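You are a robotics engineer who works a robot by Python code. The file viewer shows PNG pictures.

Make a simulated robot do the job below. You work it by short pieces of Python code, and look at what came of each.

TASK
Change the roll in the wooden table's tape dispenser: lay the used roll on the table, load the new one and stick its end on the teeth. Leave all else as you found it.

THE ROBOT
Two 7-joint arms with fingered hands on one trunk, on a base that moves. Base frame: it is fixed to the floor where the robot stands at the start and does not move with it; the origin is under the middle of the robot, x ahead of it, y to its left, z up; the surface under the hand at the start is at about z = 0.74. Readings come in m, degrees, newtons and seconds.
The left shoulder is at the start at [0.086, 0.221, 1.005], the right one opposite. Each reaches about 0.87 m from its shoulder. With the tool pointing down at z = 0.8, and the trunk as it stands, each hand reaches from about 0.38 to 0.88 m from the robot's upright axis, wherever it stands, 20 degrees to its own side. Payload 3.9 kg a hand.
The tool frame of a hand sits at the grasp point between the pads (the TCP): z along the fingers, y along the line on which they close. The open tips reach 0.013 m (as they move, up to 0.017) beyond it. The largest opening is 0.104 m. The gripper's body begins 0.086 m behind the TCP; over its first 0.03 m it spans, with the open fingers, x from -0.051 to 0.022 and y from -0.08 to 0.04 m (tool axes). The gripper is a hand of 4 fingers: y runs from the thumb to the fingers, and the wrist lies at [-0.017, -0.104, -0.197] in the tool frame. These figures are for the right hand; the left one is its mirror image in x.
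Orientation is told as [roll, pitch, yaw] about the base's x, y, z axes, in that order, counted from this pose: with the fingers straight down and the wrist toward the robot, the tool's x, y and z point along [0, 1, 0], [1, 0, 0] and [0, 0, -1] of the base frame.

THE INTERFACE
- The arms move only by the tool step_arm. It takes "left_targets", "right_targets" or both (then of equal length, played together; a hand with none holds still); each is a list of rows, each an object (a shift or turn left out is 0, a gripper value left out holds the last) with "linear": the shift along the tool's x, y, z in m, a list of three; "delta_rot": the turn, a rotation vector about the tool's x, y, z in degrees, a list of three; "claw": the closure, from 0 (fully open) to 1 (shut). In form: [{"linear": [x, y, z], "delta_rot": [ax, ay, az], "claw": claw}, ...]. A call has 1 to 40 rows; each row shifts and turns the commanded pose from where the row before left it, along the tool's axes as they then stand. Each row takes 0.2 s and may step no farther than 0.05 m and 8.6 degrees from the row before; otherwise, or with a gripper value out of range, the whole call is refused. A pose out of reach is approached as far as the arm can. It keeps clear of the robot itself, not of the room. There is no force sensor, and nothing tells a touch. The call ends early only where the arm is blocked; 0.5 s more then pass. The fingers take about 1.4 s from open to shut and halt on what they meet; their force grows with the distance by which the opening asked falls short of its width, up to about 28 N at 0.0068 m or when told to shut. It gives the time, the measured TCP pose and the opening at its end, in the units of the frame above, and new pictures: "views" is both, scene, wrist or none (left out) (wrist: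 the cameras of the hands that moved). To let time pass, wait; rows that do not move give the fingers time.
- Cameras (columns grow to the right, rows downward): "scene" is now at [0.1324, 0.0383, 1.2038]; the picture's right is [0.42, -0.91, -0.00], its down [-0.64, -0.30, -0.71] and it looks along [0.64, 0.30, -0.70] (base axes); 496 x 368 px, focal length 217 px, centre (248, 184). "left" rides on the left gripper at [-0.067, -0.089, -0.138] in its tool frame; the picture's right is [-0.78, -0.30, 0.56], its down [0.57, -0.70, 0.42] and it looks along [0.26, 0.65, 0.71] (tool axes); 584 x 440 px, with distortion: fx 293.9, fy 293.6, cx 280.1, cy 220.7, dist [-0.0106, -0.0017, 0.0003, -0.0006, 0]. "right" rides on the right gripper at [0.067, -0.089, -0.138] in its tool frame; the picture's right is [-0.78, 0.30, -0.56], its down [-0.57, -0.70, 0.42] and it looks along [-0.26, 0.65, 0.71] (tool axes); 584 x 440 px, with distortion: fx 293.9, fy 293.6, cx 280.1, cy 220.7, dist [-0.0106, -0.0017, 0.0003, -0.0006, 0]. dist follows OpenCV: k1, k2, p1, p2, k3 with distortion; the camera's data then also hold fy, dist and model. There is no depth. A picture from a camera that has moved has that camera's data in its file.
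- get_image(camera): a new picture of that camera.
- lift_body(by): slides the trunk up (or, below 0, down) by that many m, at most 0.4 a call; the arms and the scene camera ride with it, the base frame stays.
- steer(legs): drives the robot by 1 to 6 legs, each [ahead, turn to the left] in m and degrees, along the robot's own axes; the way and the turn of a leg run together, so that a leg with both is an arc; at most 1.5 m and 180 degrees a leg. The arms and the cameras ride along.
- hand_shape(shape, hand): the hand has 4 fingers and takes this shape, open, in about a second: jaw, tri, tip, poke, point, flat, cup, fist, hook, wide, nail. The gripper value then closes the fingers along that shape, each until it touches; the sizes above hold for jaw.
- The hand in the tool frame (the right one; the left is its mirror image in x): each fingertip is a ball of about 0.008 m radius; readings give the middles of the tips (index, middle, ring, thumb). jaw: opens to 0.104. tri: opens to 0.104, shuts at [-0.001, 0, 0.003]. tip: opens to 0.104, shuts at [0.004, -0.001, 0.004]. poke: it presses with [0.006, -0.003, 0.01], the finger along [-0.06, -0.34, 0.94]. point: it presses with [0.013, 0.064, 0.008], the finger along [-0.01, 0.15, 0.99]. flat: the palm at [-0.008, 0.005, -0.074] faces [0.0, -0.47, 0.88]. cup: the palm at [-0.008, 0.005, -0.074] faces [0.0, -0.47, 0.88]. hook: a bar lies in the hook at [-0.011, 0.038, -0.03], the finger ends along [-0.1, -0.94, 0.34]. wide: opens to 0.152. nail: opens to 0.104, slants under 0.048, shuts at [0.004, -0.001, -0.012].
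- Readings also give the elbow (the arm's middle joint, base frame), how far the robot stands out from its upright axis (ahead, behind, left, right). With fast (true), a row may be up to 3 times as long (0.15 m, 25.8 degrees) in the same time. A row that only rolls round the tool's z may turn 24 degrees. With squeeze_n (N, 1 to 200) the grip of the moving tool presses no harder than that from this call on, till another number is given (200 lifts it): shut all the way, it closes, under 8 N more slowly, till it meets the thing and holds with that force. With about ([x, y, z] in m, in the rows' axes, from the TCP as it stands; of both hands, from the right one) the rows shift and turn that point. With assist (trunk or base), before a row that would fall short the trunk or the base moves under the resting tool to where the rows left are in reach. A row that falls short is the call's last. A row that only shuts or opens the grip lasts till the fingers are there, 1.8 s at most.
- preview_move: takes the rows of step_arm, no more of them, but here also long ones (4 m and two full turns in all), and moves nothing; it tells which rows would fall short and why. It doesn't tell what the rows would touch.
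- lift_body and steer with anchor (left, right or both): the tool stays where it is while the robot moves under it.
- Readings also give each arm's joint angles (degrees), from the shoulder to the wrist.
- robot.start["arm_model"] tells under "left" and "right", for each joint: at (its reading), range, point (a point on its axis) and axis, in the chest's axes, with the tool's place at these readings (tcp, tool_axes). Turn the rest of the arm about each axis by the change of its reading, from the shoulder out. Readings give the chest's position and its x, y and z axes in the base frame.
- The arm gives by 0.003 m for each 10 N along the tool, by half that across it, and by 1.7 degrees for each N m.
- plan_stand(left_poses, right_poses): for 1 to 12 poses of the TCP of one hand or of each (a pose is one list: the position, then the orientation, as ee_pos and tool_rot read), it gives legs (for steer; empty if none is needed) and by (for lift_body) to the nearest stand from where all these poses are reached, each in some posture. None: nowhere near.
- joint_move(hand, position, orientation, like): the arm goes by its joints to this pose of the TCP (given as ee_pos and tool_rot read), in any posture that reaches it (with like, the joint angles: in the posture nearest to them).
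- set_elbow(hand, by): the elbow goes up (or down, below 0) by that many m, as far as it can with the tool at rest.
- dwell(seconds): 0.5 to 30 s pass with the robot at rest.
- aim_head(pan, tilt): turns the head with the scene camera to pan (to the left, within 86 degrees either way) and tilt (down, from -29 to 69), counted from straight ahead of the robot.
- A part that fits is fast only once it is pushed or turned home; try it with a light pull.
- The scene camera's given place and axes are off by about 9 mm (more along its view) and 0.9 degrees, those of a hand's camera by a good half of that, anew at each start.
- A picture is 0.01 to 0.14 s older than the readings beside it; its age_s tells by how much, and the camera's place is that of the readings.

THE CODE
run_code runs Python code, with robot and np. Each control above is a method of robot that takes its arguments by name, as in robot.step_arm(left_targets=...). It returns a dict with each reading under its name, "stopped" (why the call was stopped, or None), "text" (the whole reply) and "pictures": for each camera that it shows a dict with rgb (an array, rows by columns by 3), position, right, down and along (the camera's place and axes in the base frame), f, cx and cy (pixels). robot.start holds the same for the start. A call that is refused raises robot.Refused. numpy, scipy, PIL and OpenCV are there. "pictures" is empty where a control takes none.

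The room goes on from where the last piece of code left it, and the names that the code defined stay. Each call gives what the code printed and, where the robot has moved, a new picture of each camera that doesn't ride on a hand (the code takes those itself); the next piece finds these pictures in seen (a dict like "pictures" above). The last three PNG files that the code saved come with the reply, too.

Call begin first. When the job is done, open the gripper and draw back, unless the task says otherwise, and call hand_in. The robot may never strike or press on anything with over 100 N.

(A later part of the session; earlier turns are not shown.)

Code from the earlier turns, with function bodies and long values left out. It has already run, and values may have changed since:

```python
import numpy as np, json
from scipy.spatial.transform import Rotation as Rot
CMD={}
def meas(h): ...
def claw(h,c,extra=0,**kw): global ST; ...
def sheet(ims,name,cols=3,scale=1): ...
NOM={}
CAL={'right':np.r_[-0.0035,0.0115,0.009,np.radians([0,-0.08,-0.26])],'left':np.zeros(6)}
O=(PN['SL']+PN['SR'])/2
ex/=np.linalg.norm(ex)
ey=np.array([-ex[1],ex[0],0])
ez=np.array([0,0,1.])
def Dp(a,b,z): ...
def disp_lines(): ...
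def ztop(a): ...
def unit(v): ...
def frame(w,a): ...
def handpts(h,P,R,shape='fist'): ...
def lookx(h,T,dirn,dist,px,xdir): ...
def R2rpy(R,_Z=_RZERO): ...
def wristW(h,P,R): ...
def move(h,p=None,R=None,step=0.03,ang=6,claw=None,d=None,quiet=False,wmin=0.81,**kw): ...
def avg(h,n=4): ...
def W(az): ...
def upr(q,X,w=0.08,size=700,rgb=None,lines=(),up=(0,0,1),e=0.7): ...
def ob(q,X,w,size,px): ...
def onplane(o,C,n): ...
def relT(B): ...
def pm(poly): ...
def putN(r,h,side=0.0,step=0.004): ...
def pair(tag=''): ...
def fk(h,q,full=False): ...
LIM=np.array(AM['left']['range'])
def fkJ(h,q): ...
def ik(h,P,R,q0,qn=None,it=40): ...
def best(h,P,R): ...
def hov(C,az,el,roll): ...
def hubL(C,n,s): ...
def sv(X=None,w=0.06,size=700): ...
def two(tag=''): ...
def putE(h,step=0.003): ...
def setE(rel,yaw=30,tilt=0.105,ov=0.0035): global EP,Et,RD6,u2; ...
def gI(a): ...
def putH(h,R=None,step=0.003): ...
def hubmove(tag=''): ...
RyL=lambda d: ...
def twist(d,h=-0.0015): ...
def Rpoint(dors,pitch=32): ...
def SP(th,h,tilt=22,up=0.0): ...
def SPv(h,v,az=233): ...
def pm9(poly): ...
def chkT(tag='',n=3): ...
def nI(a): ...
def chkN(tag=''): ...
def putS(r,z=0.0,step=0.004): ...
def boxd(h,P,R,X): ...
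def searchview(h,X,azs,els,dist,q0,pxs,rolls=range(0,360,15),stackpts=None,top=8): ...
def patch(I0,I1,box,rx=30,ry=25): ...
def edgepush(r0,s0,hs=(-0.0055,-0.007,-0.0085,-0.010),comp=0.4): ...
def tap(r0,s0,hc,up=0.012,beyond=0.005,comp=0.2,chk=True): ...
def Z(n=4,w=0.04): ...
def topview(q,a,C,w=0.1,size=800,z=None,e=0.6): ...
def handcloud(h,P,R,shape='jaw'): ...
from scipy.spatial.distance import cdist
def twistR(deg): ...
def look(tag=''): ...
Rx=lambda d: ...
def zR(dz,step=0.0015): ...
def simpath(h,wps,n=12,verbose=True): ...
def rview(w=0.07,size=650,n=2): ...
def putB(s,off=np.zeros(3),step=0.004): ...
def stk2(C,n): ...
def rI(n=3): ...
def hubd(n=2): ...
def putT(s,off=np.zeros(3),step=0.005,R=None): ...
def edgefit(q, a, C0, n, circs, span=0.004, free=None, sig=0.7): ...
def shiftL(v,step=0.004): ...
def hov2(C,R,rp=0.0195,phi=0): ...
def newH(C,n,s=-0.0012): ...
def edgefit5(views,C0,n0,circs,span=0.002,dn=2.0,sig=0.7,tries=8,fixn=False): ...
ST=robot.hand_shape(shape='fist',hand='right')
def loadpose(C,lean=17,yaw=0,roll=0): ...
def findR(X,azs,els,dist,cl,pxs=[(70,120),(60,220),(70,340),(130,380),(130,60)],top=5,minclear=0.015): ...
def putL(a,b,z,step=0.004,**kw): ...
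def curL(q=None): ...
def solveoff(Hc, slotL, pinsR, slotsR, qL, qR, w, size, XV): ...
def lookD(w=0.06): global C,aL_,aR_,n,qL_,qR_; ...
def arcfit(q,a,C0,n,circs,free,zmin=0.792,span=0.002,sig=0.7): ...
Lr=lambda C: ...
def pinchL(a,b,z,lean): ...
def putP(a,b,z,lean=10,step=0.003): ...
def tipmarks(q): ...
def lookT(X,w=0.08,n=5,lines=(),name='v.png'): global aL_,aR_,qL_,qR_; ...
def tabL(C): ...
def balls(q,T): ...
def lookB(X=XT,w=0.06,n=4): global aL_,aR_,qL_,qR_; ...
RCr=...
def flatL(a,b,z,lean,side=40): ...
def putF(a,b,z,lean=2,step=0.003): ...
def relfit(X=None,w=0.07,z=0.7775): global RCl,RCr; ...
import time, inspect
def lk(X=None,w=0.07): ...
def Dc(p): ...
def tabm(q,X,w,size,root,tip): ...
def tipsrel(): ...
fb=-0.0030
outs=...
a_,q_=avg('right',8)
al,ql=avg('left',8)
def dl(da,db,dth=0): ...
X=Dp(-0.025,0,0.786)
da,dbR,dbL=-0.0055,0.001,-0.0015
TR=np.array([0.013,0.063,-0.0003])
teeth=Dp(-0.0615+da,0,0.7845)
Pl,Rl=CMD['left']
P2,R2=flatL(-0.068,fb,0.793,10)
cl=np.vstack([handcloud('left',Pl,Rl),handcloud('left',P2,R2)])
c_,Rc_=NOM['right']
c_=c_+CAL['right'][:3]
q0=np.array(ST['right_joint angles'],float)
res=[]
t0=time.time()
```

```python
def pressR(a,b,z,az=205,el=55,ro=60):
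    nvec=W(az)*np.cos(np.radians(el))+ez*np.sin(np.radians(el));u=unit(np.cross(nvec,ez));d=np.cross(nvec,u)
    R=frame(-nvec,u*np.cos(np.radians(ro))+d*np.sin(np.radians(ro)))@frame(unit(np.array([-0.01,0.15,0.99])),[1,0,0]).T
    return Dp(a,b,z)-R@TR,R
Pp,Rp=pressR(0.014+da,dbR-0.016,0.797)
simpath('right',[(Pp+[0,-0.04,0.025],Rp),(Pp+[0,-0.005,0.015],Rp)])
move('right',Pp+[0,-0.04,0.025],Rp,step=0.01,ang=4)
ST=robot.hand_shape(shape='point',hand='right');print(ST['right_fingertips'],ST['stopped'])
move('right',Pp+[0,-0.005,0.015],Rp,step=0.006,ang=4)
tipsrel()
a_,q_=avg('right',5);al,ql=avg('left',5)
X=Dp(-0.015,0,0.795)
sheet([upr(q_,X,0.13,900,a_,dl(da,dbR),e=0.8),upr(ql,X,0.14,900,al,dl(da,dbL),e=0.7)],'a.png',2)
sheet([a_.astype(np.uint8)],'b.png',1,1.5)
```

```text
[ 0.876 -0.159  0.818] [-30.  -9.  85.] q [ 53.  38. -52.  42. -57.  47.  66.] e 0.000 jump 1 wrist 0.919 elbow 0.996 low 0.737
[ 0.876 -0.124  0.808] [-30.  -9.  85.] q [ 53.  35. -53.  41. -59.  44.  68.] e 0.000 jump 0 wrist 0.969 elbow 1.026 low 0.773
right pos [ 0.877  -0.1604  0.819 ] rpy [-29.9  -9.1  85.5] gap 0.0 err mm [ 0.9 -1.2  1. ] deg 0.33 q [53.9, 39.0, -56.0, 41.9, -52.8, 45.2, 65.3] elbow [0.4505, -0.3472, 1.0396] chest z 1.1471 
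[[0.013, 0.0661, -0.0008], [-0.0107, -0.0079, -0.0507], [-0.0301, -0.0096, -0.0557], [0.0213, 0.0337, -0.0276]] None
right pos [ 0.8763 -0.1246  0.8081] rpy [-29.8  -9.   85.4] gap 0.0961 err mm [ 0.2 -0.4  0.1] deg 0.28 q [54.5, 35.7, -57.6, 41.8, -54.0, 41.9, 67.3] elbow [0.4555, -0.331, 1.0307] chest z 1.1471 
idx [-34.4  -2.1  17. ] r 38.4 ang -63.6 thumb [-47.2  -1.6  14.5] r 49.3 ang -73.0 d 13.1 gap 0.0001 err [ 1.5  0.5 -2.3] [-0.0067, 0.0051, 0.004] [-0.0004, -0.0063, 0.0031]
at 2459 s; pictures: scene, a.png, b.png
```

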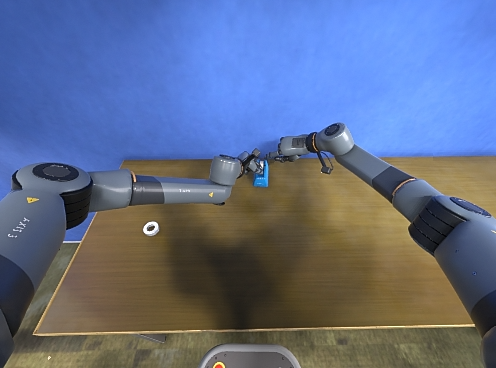

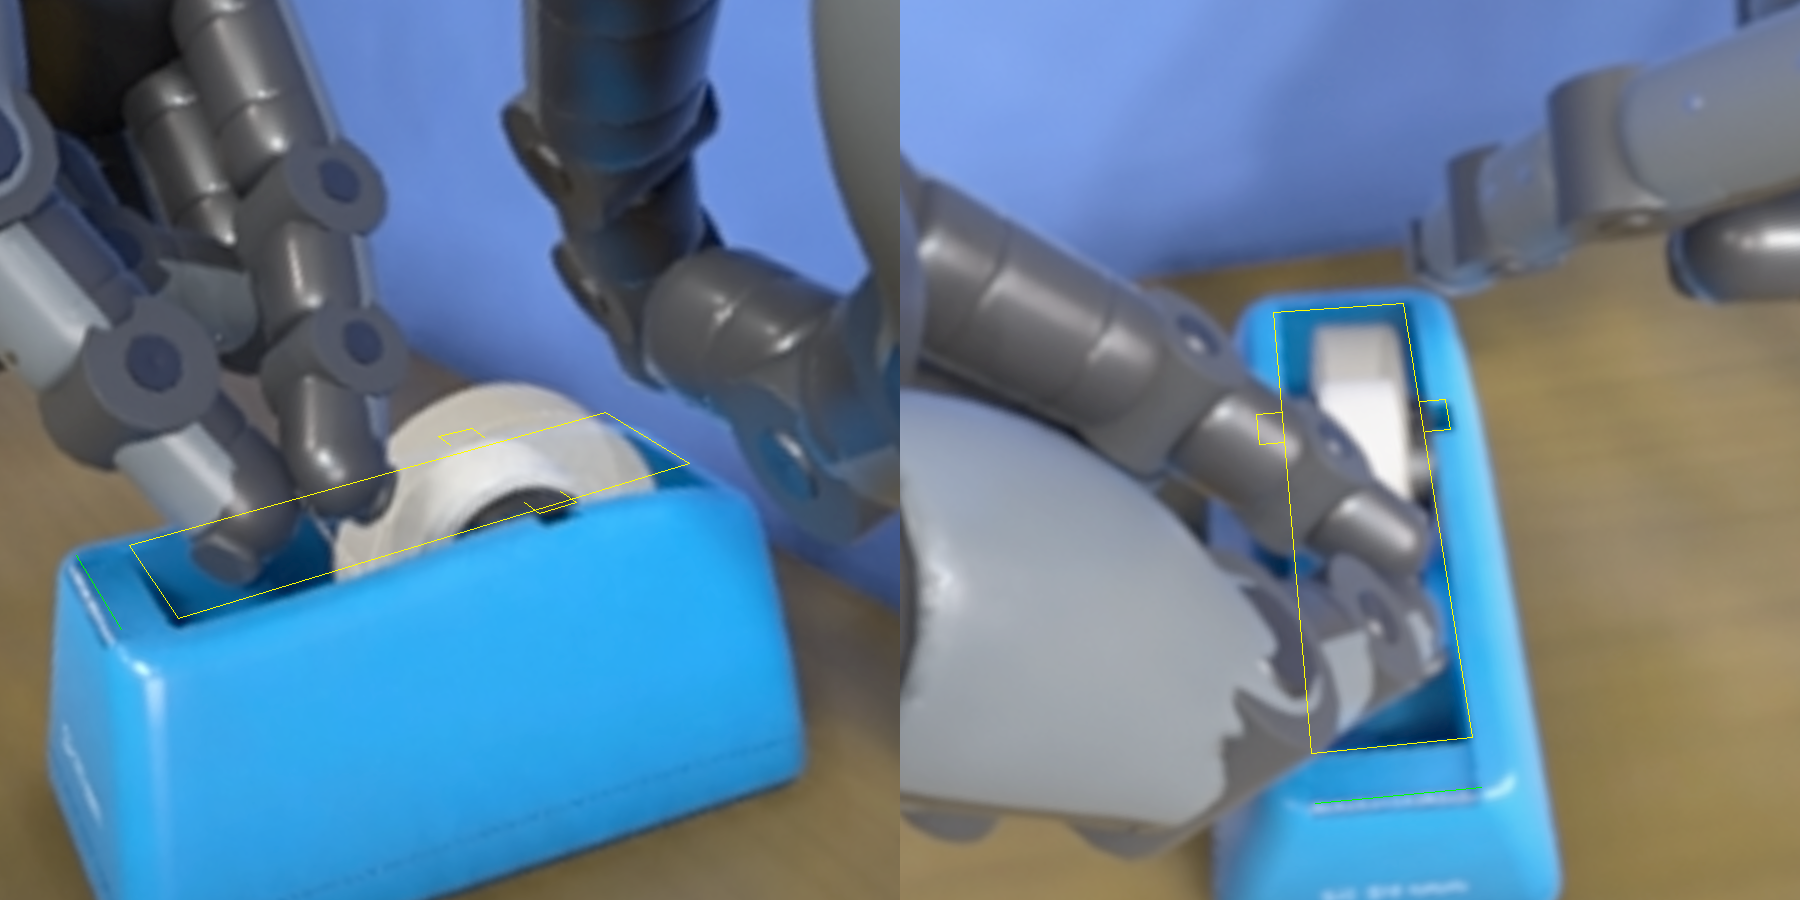

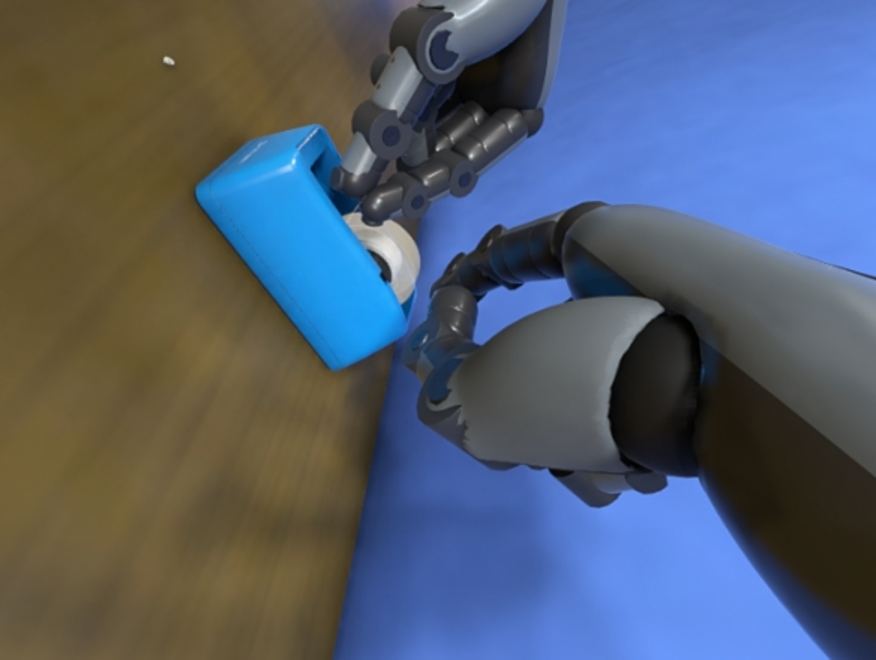

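```python
TR=np.array([0.013,0.0655,-0.0008])
ra,rb=0.014+da,dbR-0.017
def putR(z,step=0.002):
    P,R=pressR(ra,rb,z);move('right',P,R,step=step,ang=4,quiet=True)
    Pm,Rm=meas('right');print('R err',((Pm-P)*1000).round(1),ST['right_fingertips'][0],ST['stopped'])
putR(0.802)
def lk2(XR=None,wR=0.09,XL=None,wL=0.09,lines=True):
    global a_,q_,al,ql
    a_,q_=avg('right',4);al,ql=avg('left',4)
    XR=Dp(-0.02,0,0.792) if XR is None else XR;XL=XR if XL is None else XL
    Pm,Rm=meas('right');B=Pm+Rm@np.array(ST['right_fingertips'][0])
    LL=dl(da,dbL)+balls(ql,[B])+[([B,B-ez*(B[2]-0.790)],'red')]
    return [upr(q_,XR,wR,900,a_,dl(da,dbR)+balls(q_,[B]) if lines else (),e=0.8),upr(ql,XL,wL,900,al,LL if lines else (),e=0.7)]
sheet(lk2(Dp(0.0,-0.01,0.795),0.07,None,0.07),'a.png',2)
```

```text
R err [-0.2 -1.  -0.6] [0.0135, 0.0631, 0.0003] None
at 2460 s; pictures: scene, a.png
```

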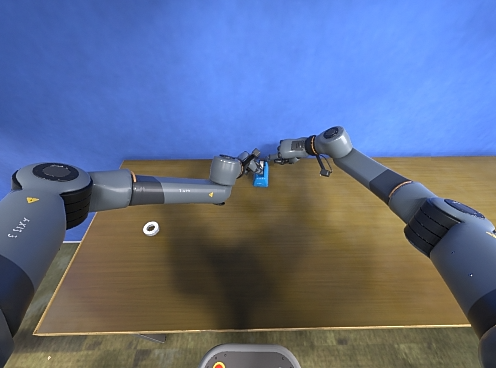

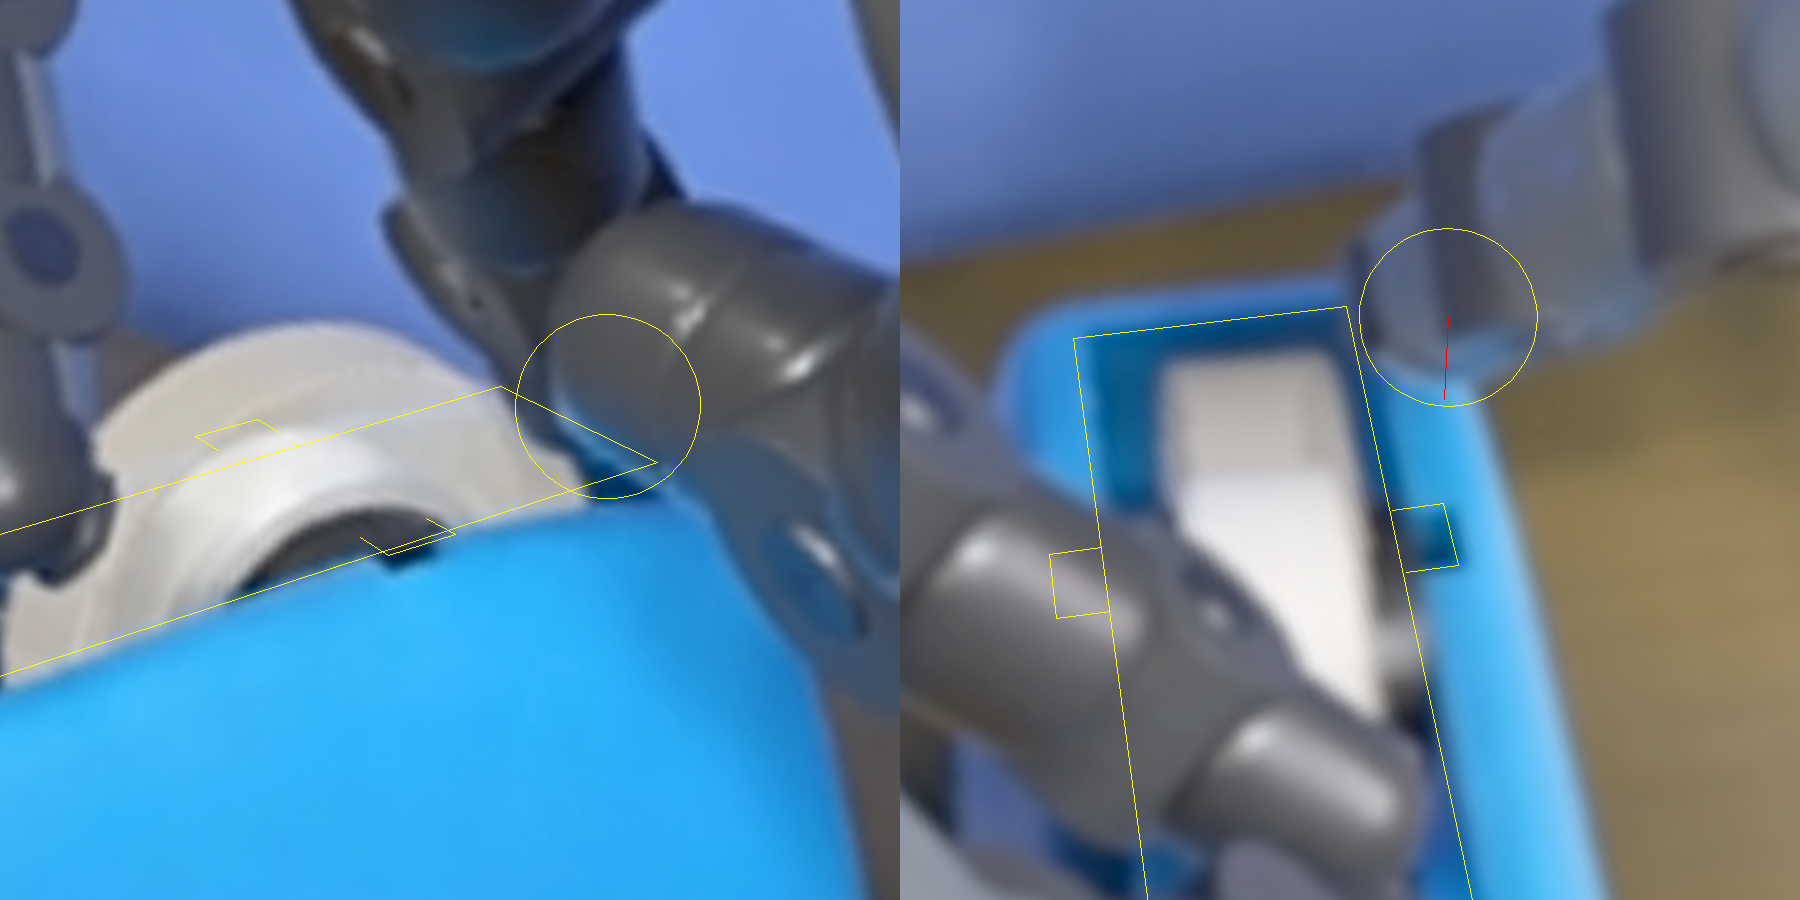

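```python
ra+=0.002;rb+=0.0018
for z in (0.800,0.798,0.7965,0.795):
    putR(z,0.001)
sheet(lk2(Dp(0.0,-0.01,0.795),0.07,None,0.07),'a.png',2)
```

```text
R err [-1.6  1.6 -0.8] [0.0135, 0.0631, 0.0003] None
R err [0.  0.2 0.9] [0.0135, 0.0631, 0.0003] None
R err [0.1 0.8 0.4] [0.0135, 0.0631, 0.0003] None
R err [-0.1 -0.2 -0.2] [0.0135, 0.0631, 0.0003] None
at 2463 s; pictures: scene, a.png
```

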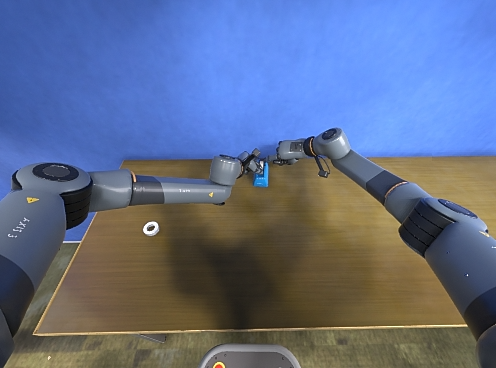

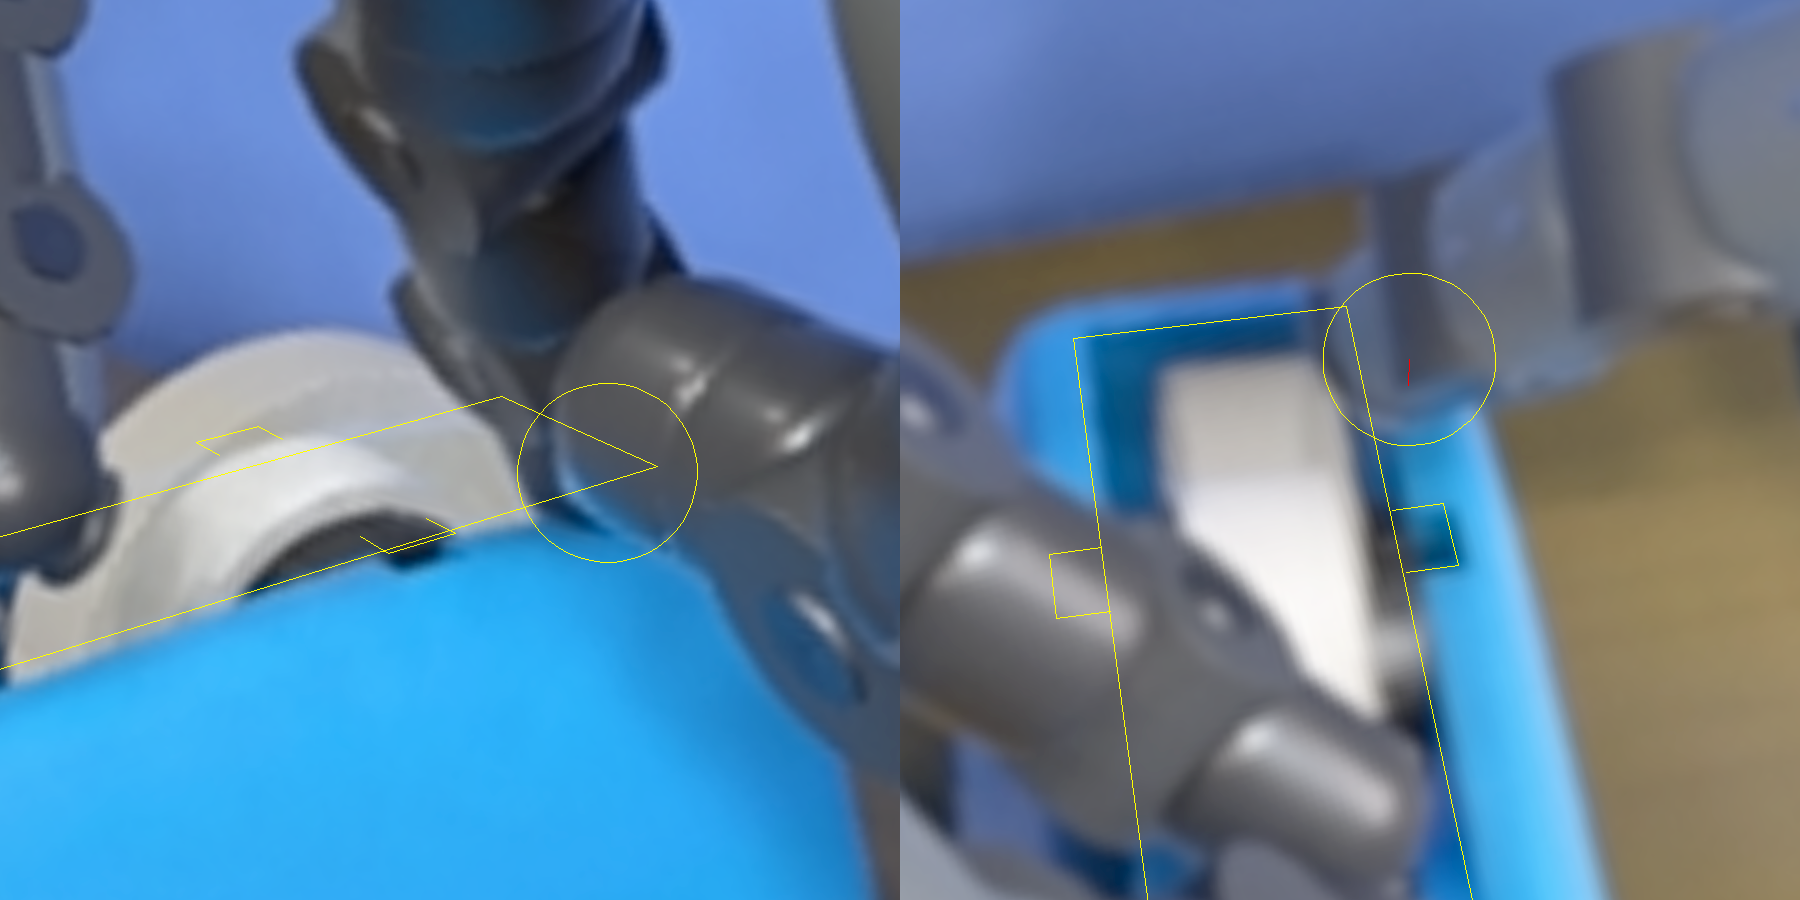

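```python
for z in (0.7935,0.792,0.7905):
    putR(z,0.001)
sheet(lk2(Dp(0.0,-0.01,0.795),0.07,None,0.07),'a.png',2)
```

```text
R err [-0.9 -0.6  0.8] [0.0135, 0.0631, 0.0003] None
R err [-0.2 -1.4  2.4] [0.0135, 0.0631, 0.0003] None
R err [-0.7 -1.3  3.5] [0.0131, 0.0639, -0.0012] None
at 2465 s; pictures: scene, a.png
```

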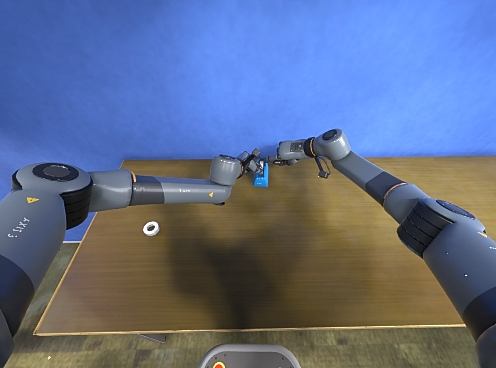

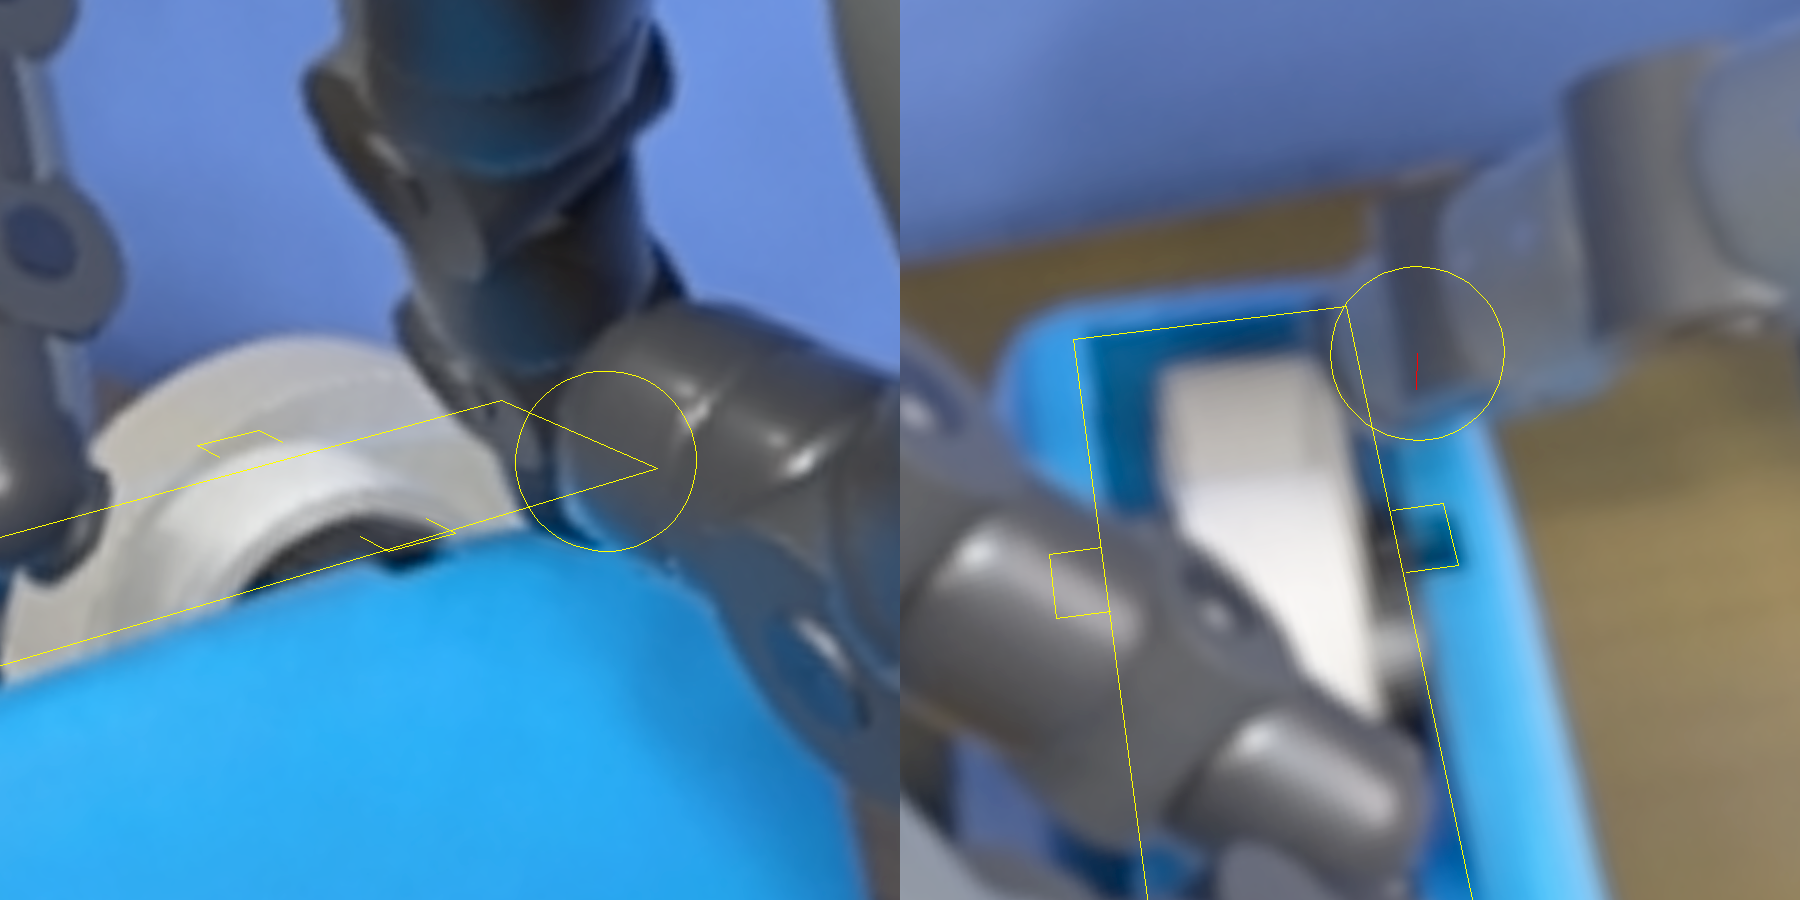

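```python
claw('left',1.0,1,squeeze_n=14);tipsrel()
outs=[lk2(Dp(-0.03,0,0.79),0.07,lines=False)[0]]
putF(-0.0435,fb,0.7950,lean=10,step=0.001);tipsrel()
outs+=[lk2(Dp(-0.03,0,0.79),0.07,lines=False)[0]]
putF(-0.0455,fb,0.7950,lean=10,step=0.001);tipsrel()
outs+=lk2(Dp(-0.03,0,0.79),0.07,lines=False)
sheet(outs,'a.png',2,0.75)
```

```text
left gap 0.0001 tips [[-0.0072, 0.0052, 0.0027], [0.0105, -0.0024, -0.0574], [0.03, -0.0055, -0.0637], [-0.0003, -0.0059, 0.0023]] None
idx [-35.   -0.4  18.6] r 39.7 ang -62.0 thumb [-47.7   0.3  15.3] r 50.0 ang -72.2 d 13.1 gap 0.0001 err [ 0.9  1.7 -2. ] [-0.0072, 0.0052, 0.0027] [-0.0003, -0.0059, 0.0023]
idx [-36.9  -0.6  19. ] r 41.5 ang -62.8 thumb [-49.5   0.1  15.5] r 51.9 ang -72.6 d 13.1 gap 0.0001 err [ 1.   1.5 -1.2] [-0.0072, 0.0052, 0.0027] [-0.0003, -0.0059, 0.0023]
idx [-38.7  -0.9  19.1] r 43.2 ang -63.8 thumb [-51.3  -0.2  15.6] r 53.7 ang -73.0 d 13.1 gap 0.0001 err [ 1.2  1.2 -1.1] [-0.0072, 0.0052, 0.0027] [-0.0003, -0.0059, 0.0023]
at 2468 s; pictures: scene, a.png
```

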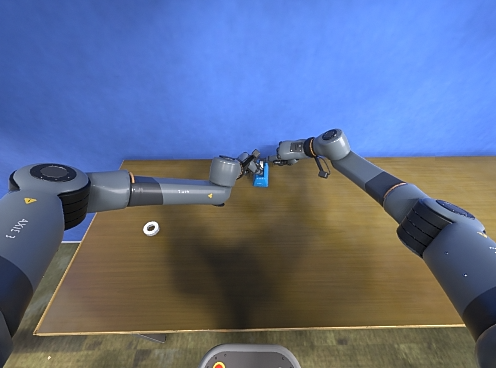

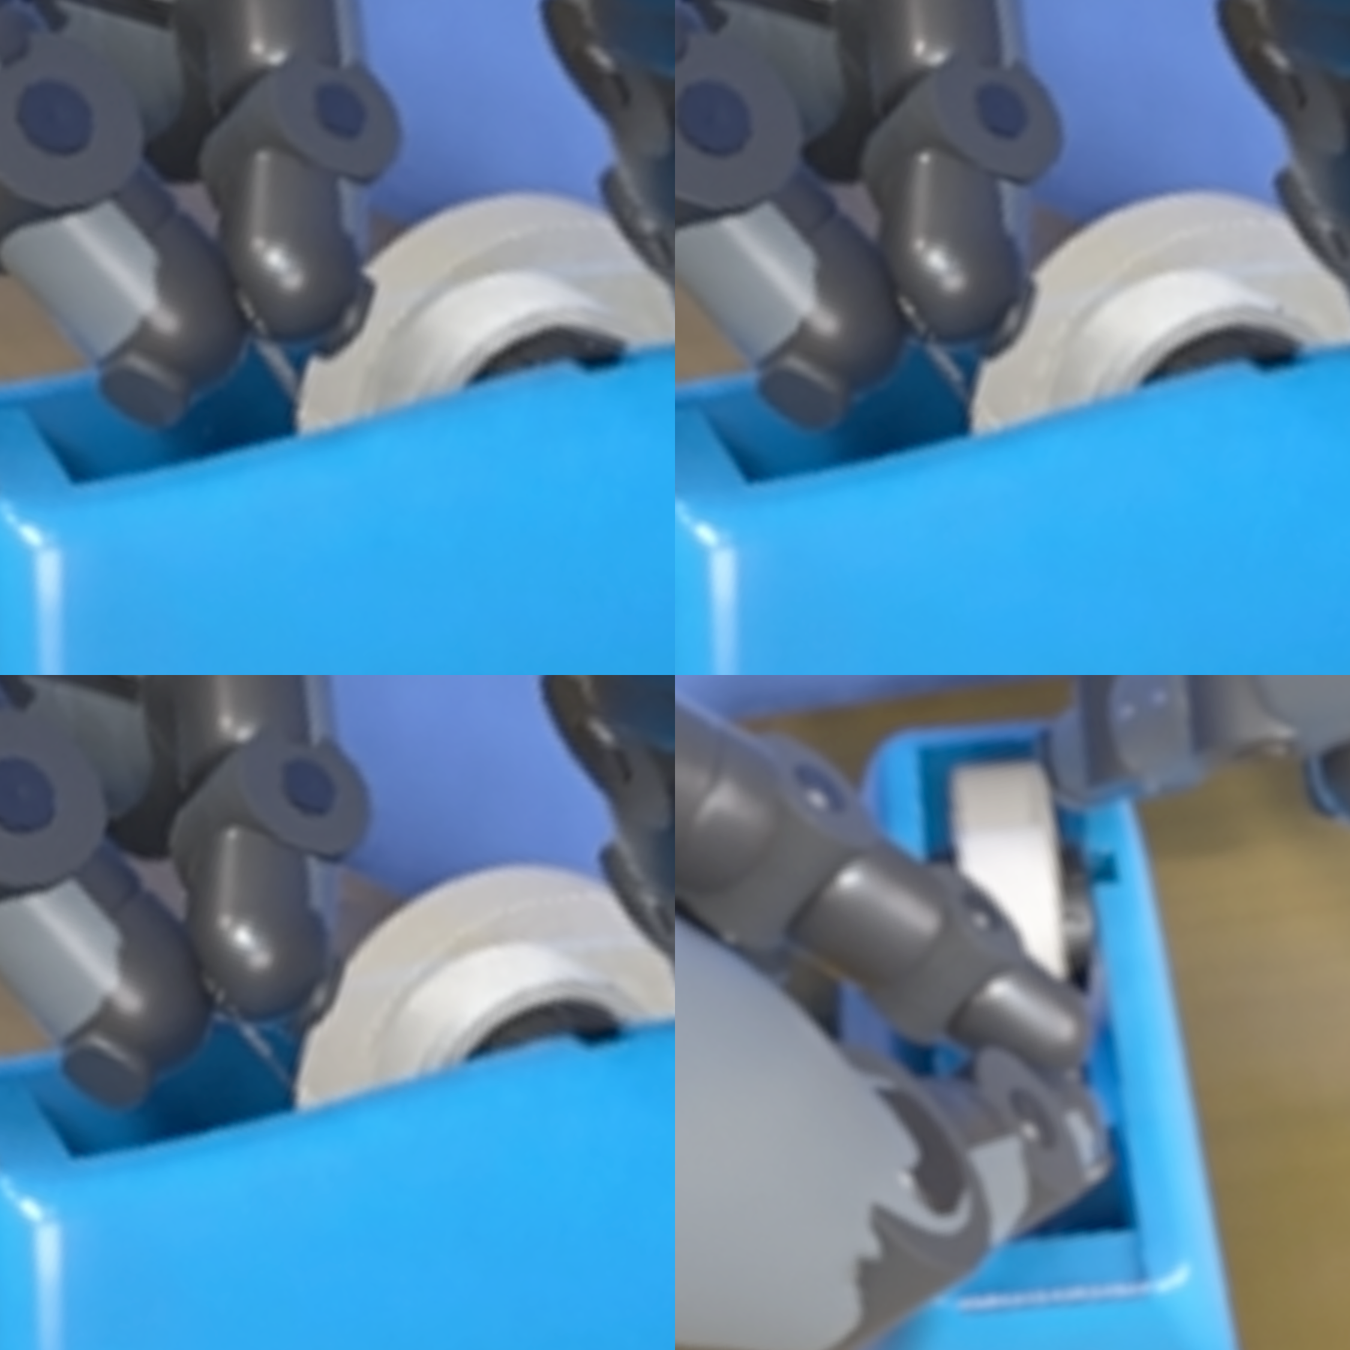

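```python
def zoomT(w=0.04,n=10,size=800,dx=0.004,dz=-0.004):
    global a_,q_
    a_,q_=avg('right',n);P,R=meas('left');T=[P+R@np.array(ST['left_fingertips'][i]) for i in (0,3)]
    return upr(q_,(T[0]+T[1])/2+ex*dx+ez*dz,w,size,a_,(),e=0.7)
outs=[zoomT()]
putF(-0.0475,fb,0.7950,lean=10,step=0.001);tipsrel()
outs+=[zoomT()]
sheet(outs,'a.png',2,1)
```

```text
idx [-40.1  -0.7  18.7] r 44.3 ang -65.0 thumb [-53.    0.9  14.8] r 55.0 ang -74.4 d 13.5 gap 0.0001 err [ 1.8  1.4 -1.4] [-0.0072, 0.0052, 0.0027] [0.0008, -0.0057, 0.0021]
at 2469 s; pictures: scene, a.png
```

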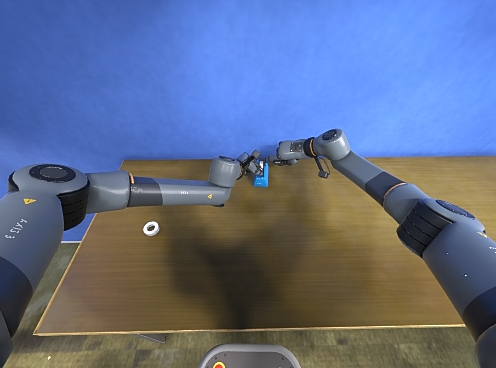

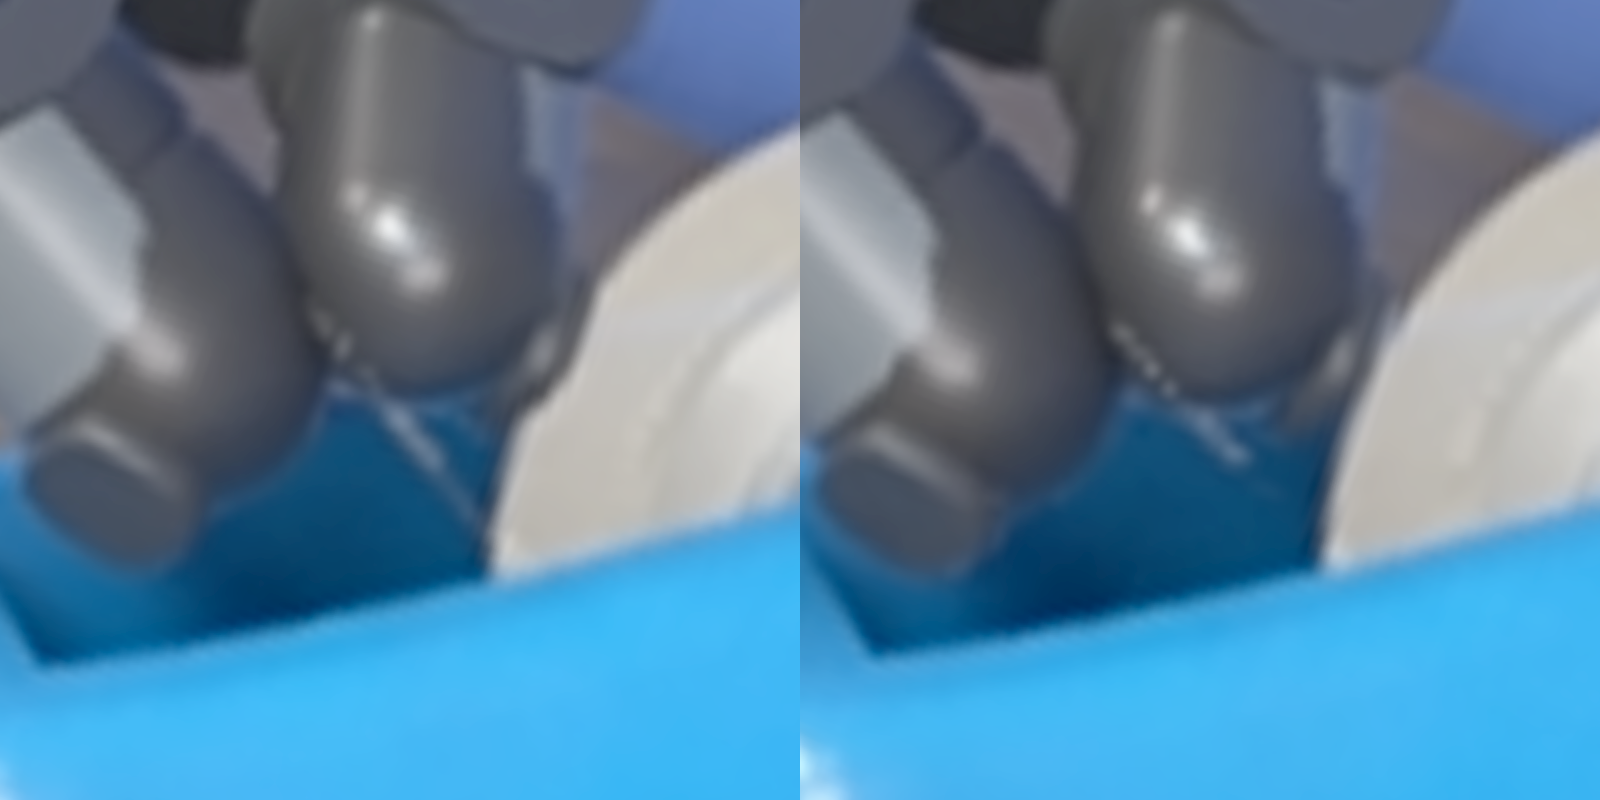

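```python
outs=[]
putF(-0.050,fb,0.7950,lean=11,step=0.001);tipsrel()
outs+=[zoomT(0.05,dx=0.008)]
putF(-0.0525,fb,0.7955,lean=12,step=0.001);tipsrel()
outs+=[zoomT(0.05,dx=0.008)]
sheet(outs,'a.png',2,1);print(ST['left_joint angles'])
```

```text
idx [-43.3  -0.1  18.5] r 47.1 ang -66.9 thumb [-56.1   1.6  14.3] r 57.9 ang -75.7 d 13.5 gap 0.0001 err [ 1.2  2.  -1.8] [-0.0072, 0.0052, 0.0027] [0.0008, -0.0057, 0.0021]
idx [-45.5   0.   19.1] r 49.3 ang -67.3 thumb [-58.5   1.9  13.6] r 60.1 ang -76.9 d 14.2 gap 0.0001 err [ 1.6  2.1 -1.8] [-0.0072, 0.0052, 0.0027] [0.0017, -0.0059, 0.0026]
[64.7, 38.2, -93.7, 82.0, 9.5, -31.4, 147.0]
at 2470 s; pictures: scene, a.png
```

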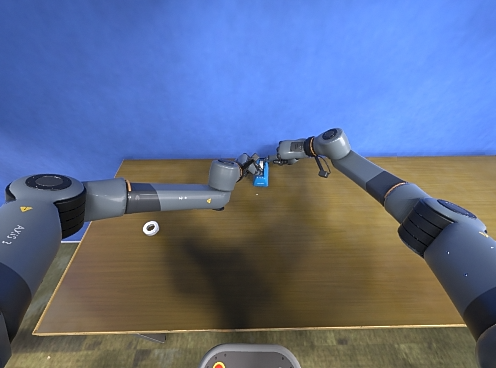

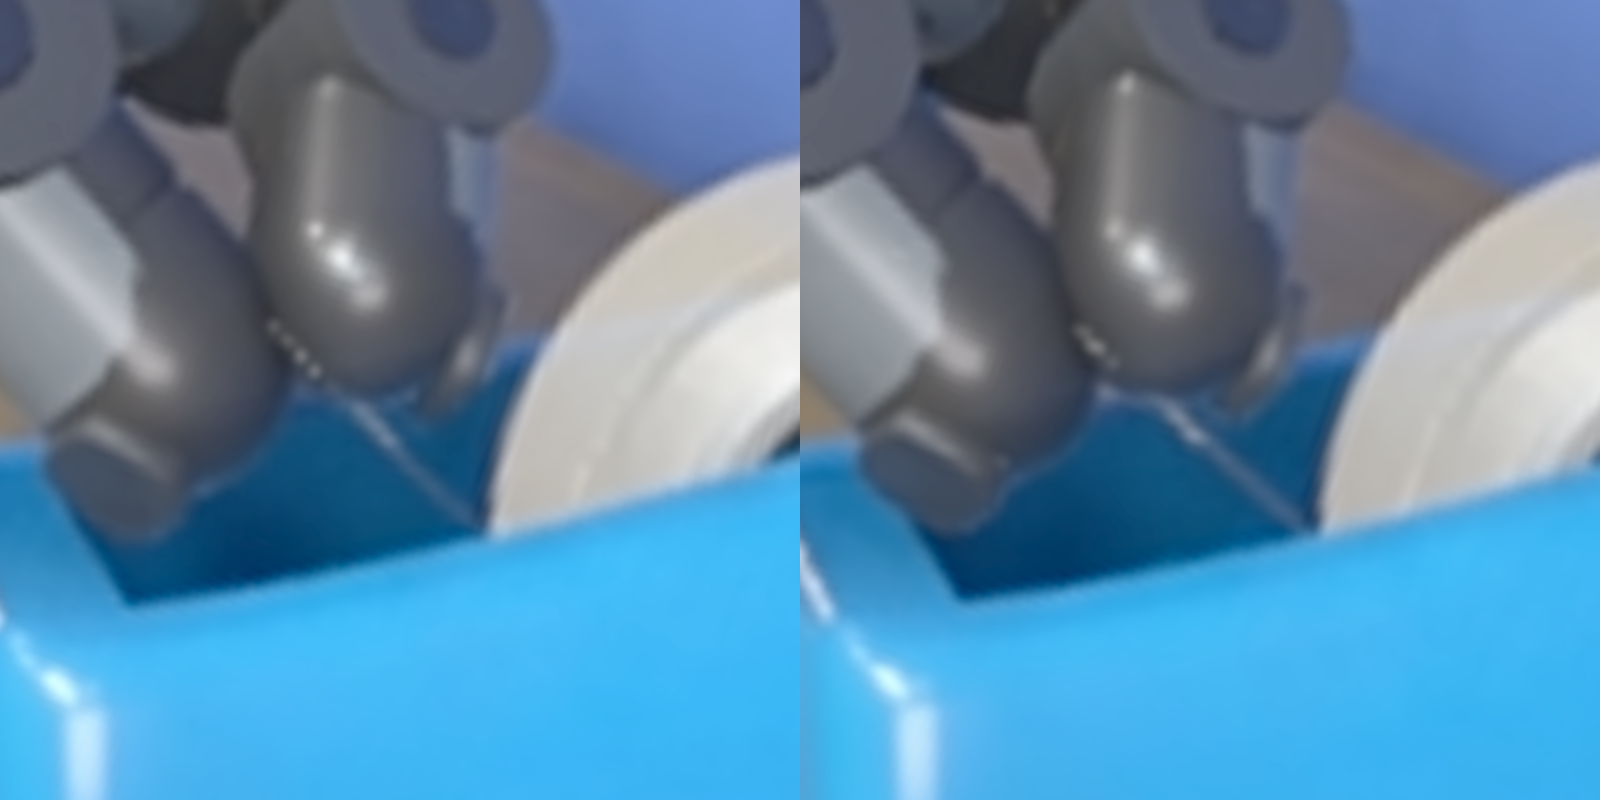

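```python
putR(0.797,0.002);putR(0.815,0.006)
outs=[zoomT(0.05,dx=0.008)]
Xw=Dp(-0.036+da,0,0.780)
Pl,Rl=CMD['left'];cl=handcloud('left',Pl,Rl)
c1=findR(Xw,[235,250,265,280],[45,55,62],0.15,cl,top=10,minclear=0.03)
sheet(outs,'a.png',1,1)
```

```text
R err [-0.9  0.1 -0.1] [0.0138, 0.062, 0.0004] None
R err [-0.4  1.1  0.9] [0.0129, 0.0629, 0.0004] None
(235, 45, (130, 60), 0) marg 20 [ 0.875 -0.15   0.774] [-15.   2.  39.] [  62.   36.  -65.   43. -100.   38.  152.] [ 0.48 -0.32  1.06] low 0.775 clear 0.054
(235, 55, (130, 60), 0) marg 20 [ 0.875 -0.15   0.785] [-17.  12.  39.] [  68.   30.  -65.   35. -106.   48.  152.] [ 0.49 -0.28  1.08] low 0.777 clear 0.052
at 2473 s; pictures: scene, a.png
```

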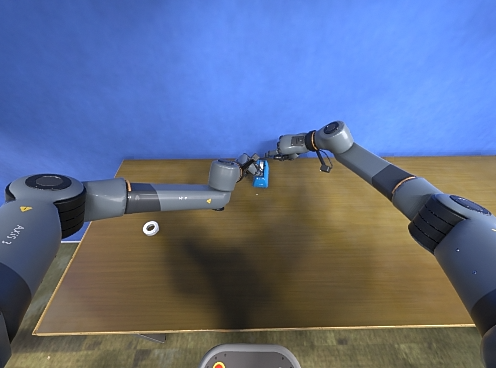

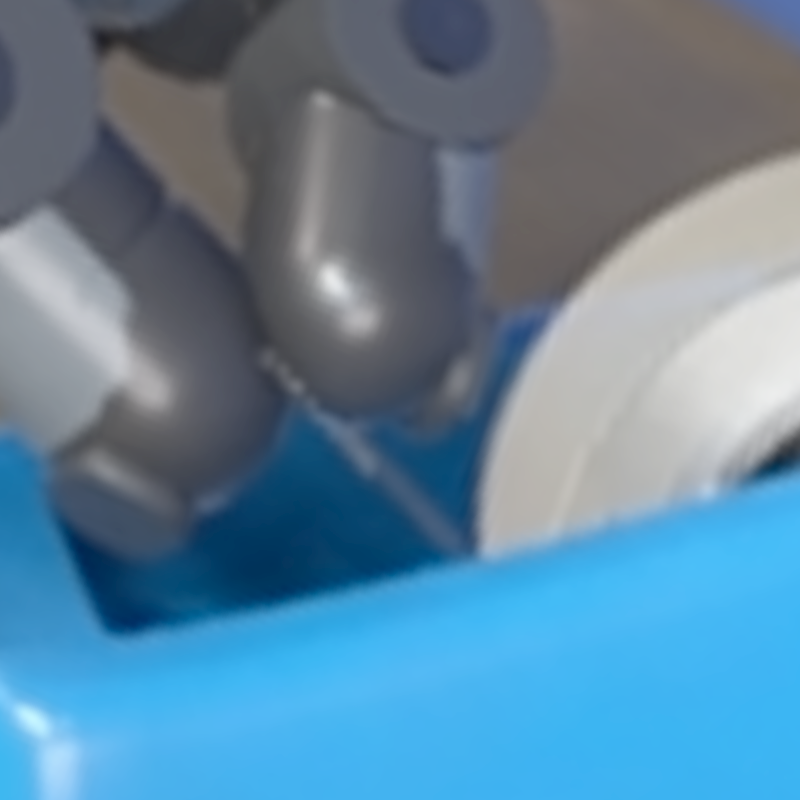

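```python
P,R=CMD['right']
Q=Rot.from_rotvec(ex*np.radians(-12)).as_matrix()
Bc=P+R@TR
R2_=Q@R;P2_=Bc+np.array([0,-0.005,0.045])-R2_@TR
simpath('right',[(P2_,R2_)])
move('right',P2_,R2_,step=0.008,ang=3)
a_,q_=avg('right',10)
RC=RCr+ex*da
w=q_['position']-Dp(-0.036,0,0.78);print(np.degrees(np.arctan2(w[1],w[0]))%360,np.degrees(np.arcsin(w[2]/np.linalg.norm(w))),np.linalg.norm(w))
def rollL(RC): return [([RC+ex*0.0242*np.sin(t)+ey*s*0.00625+ez*0.0242*np.cos(t) for t in np.linspace(-3.14,3.14,80)],'red' if s<0 else 'green') for s in (-1,1)]
X=Dp(-0.034,0,0.780)
sheet([upr(q_,X,0.07,900,a_,(),e=0.6),upr(q_,X,0.07,900,a_,rollL(RC)+dl(da,dbR),e=0.6)],'a.png',2)
```

```text
[ 0.878 -0.125  0.869] [-30.   3.  85.] q [ 64.  42. -62.  50. -72.  46.  88.] e 0.000 jump 2 wrist 0.978 elbow 1.036 low 0.781
right pos [ 0.8779 -0.1269  0.8698] rpy [-30.3   2.7  85. ] gap 0.0959 err mm [-0.3 -1.4  0.8] deg 0.44 q [66.1, 43.2, -68.0, 50.5, -65.7, 43.2, 86.7] elbow [0.4717, -0.3476, 1.092] chest z 1.1452 
244.0110926318486 45.829370769787346 0.2411218683494164
at 2475 s; pictures: scene, a.png
```

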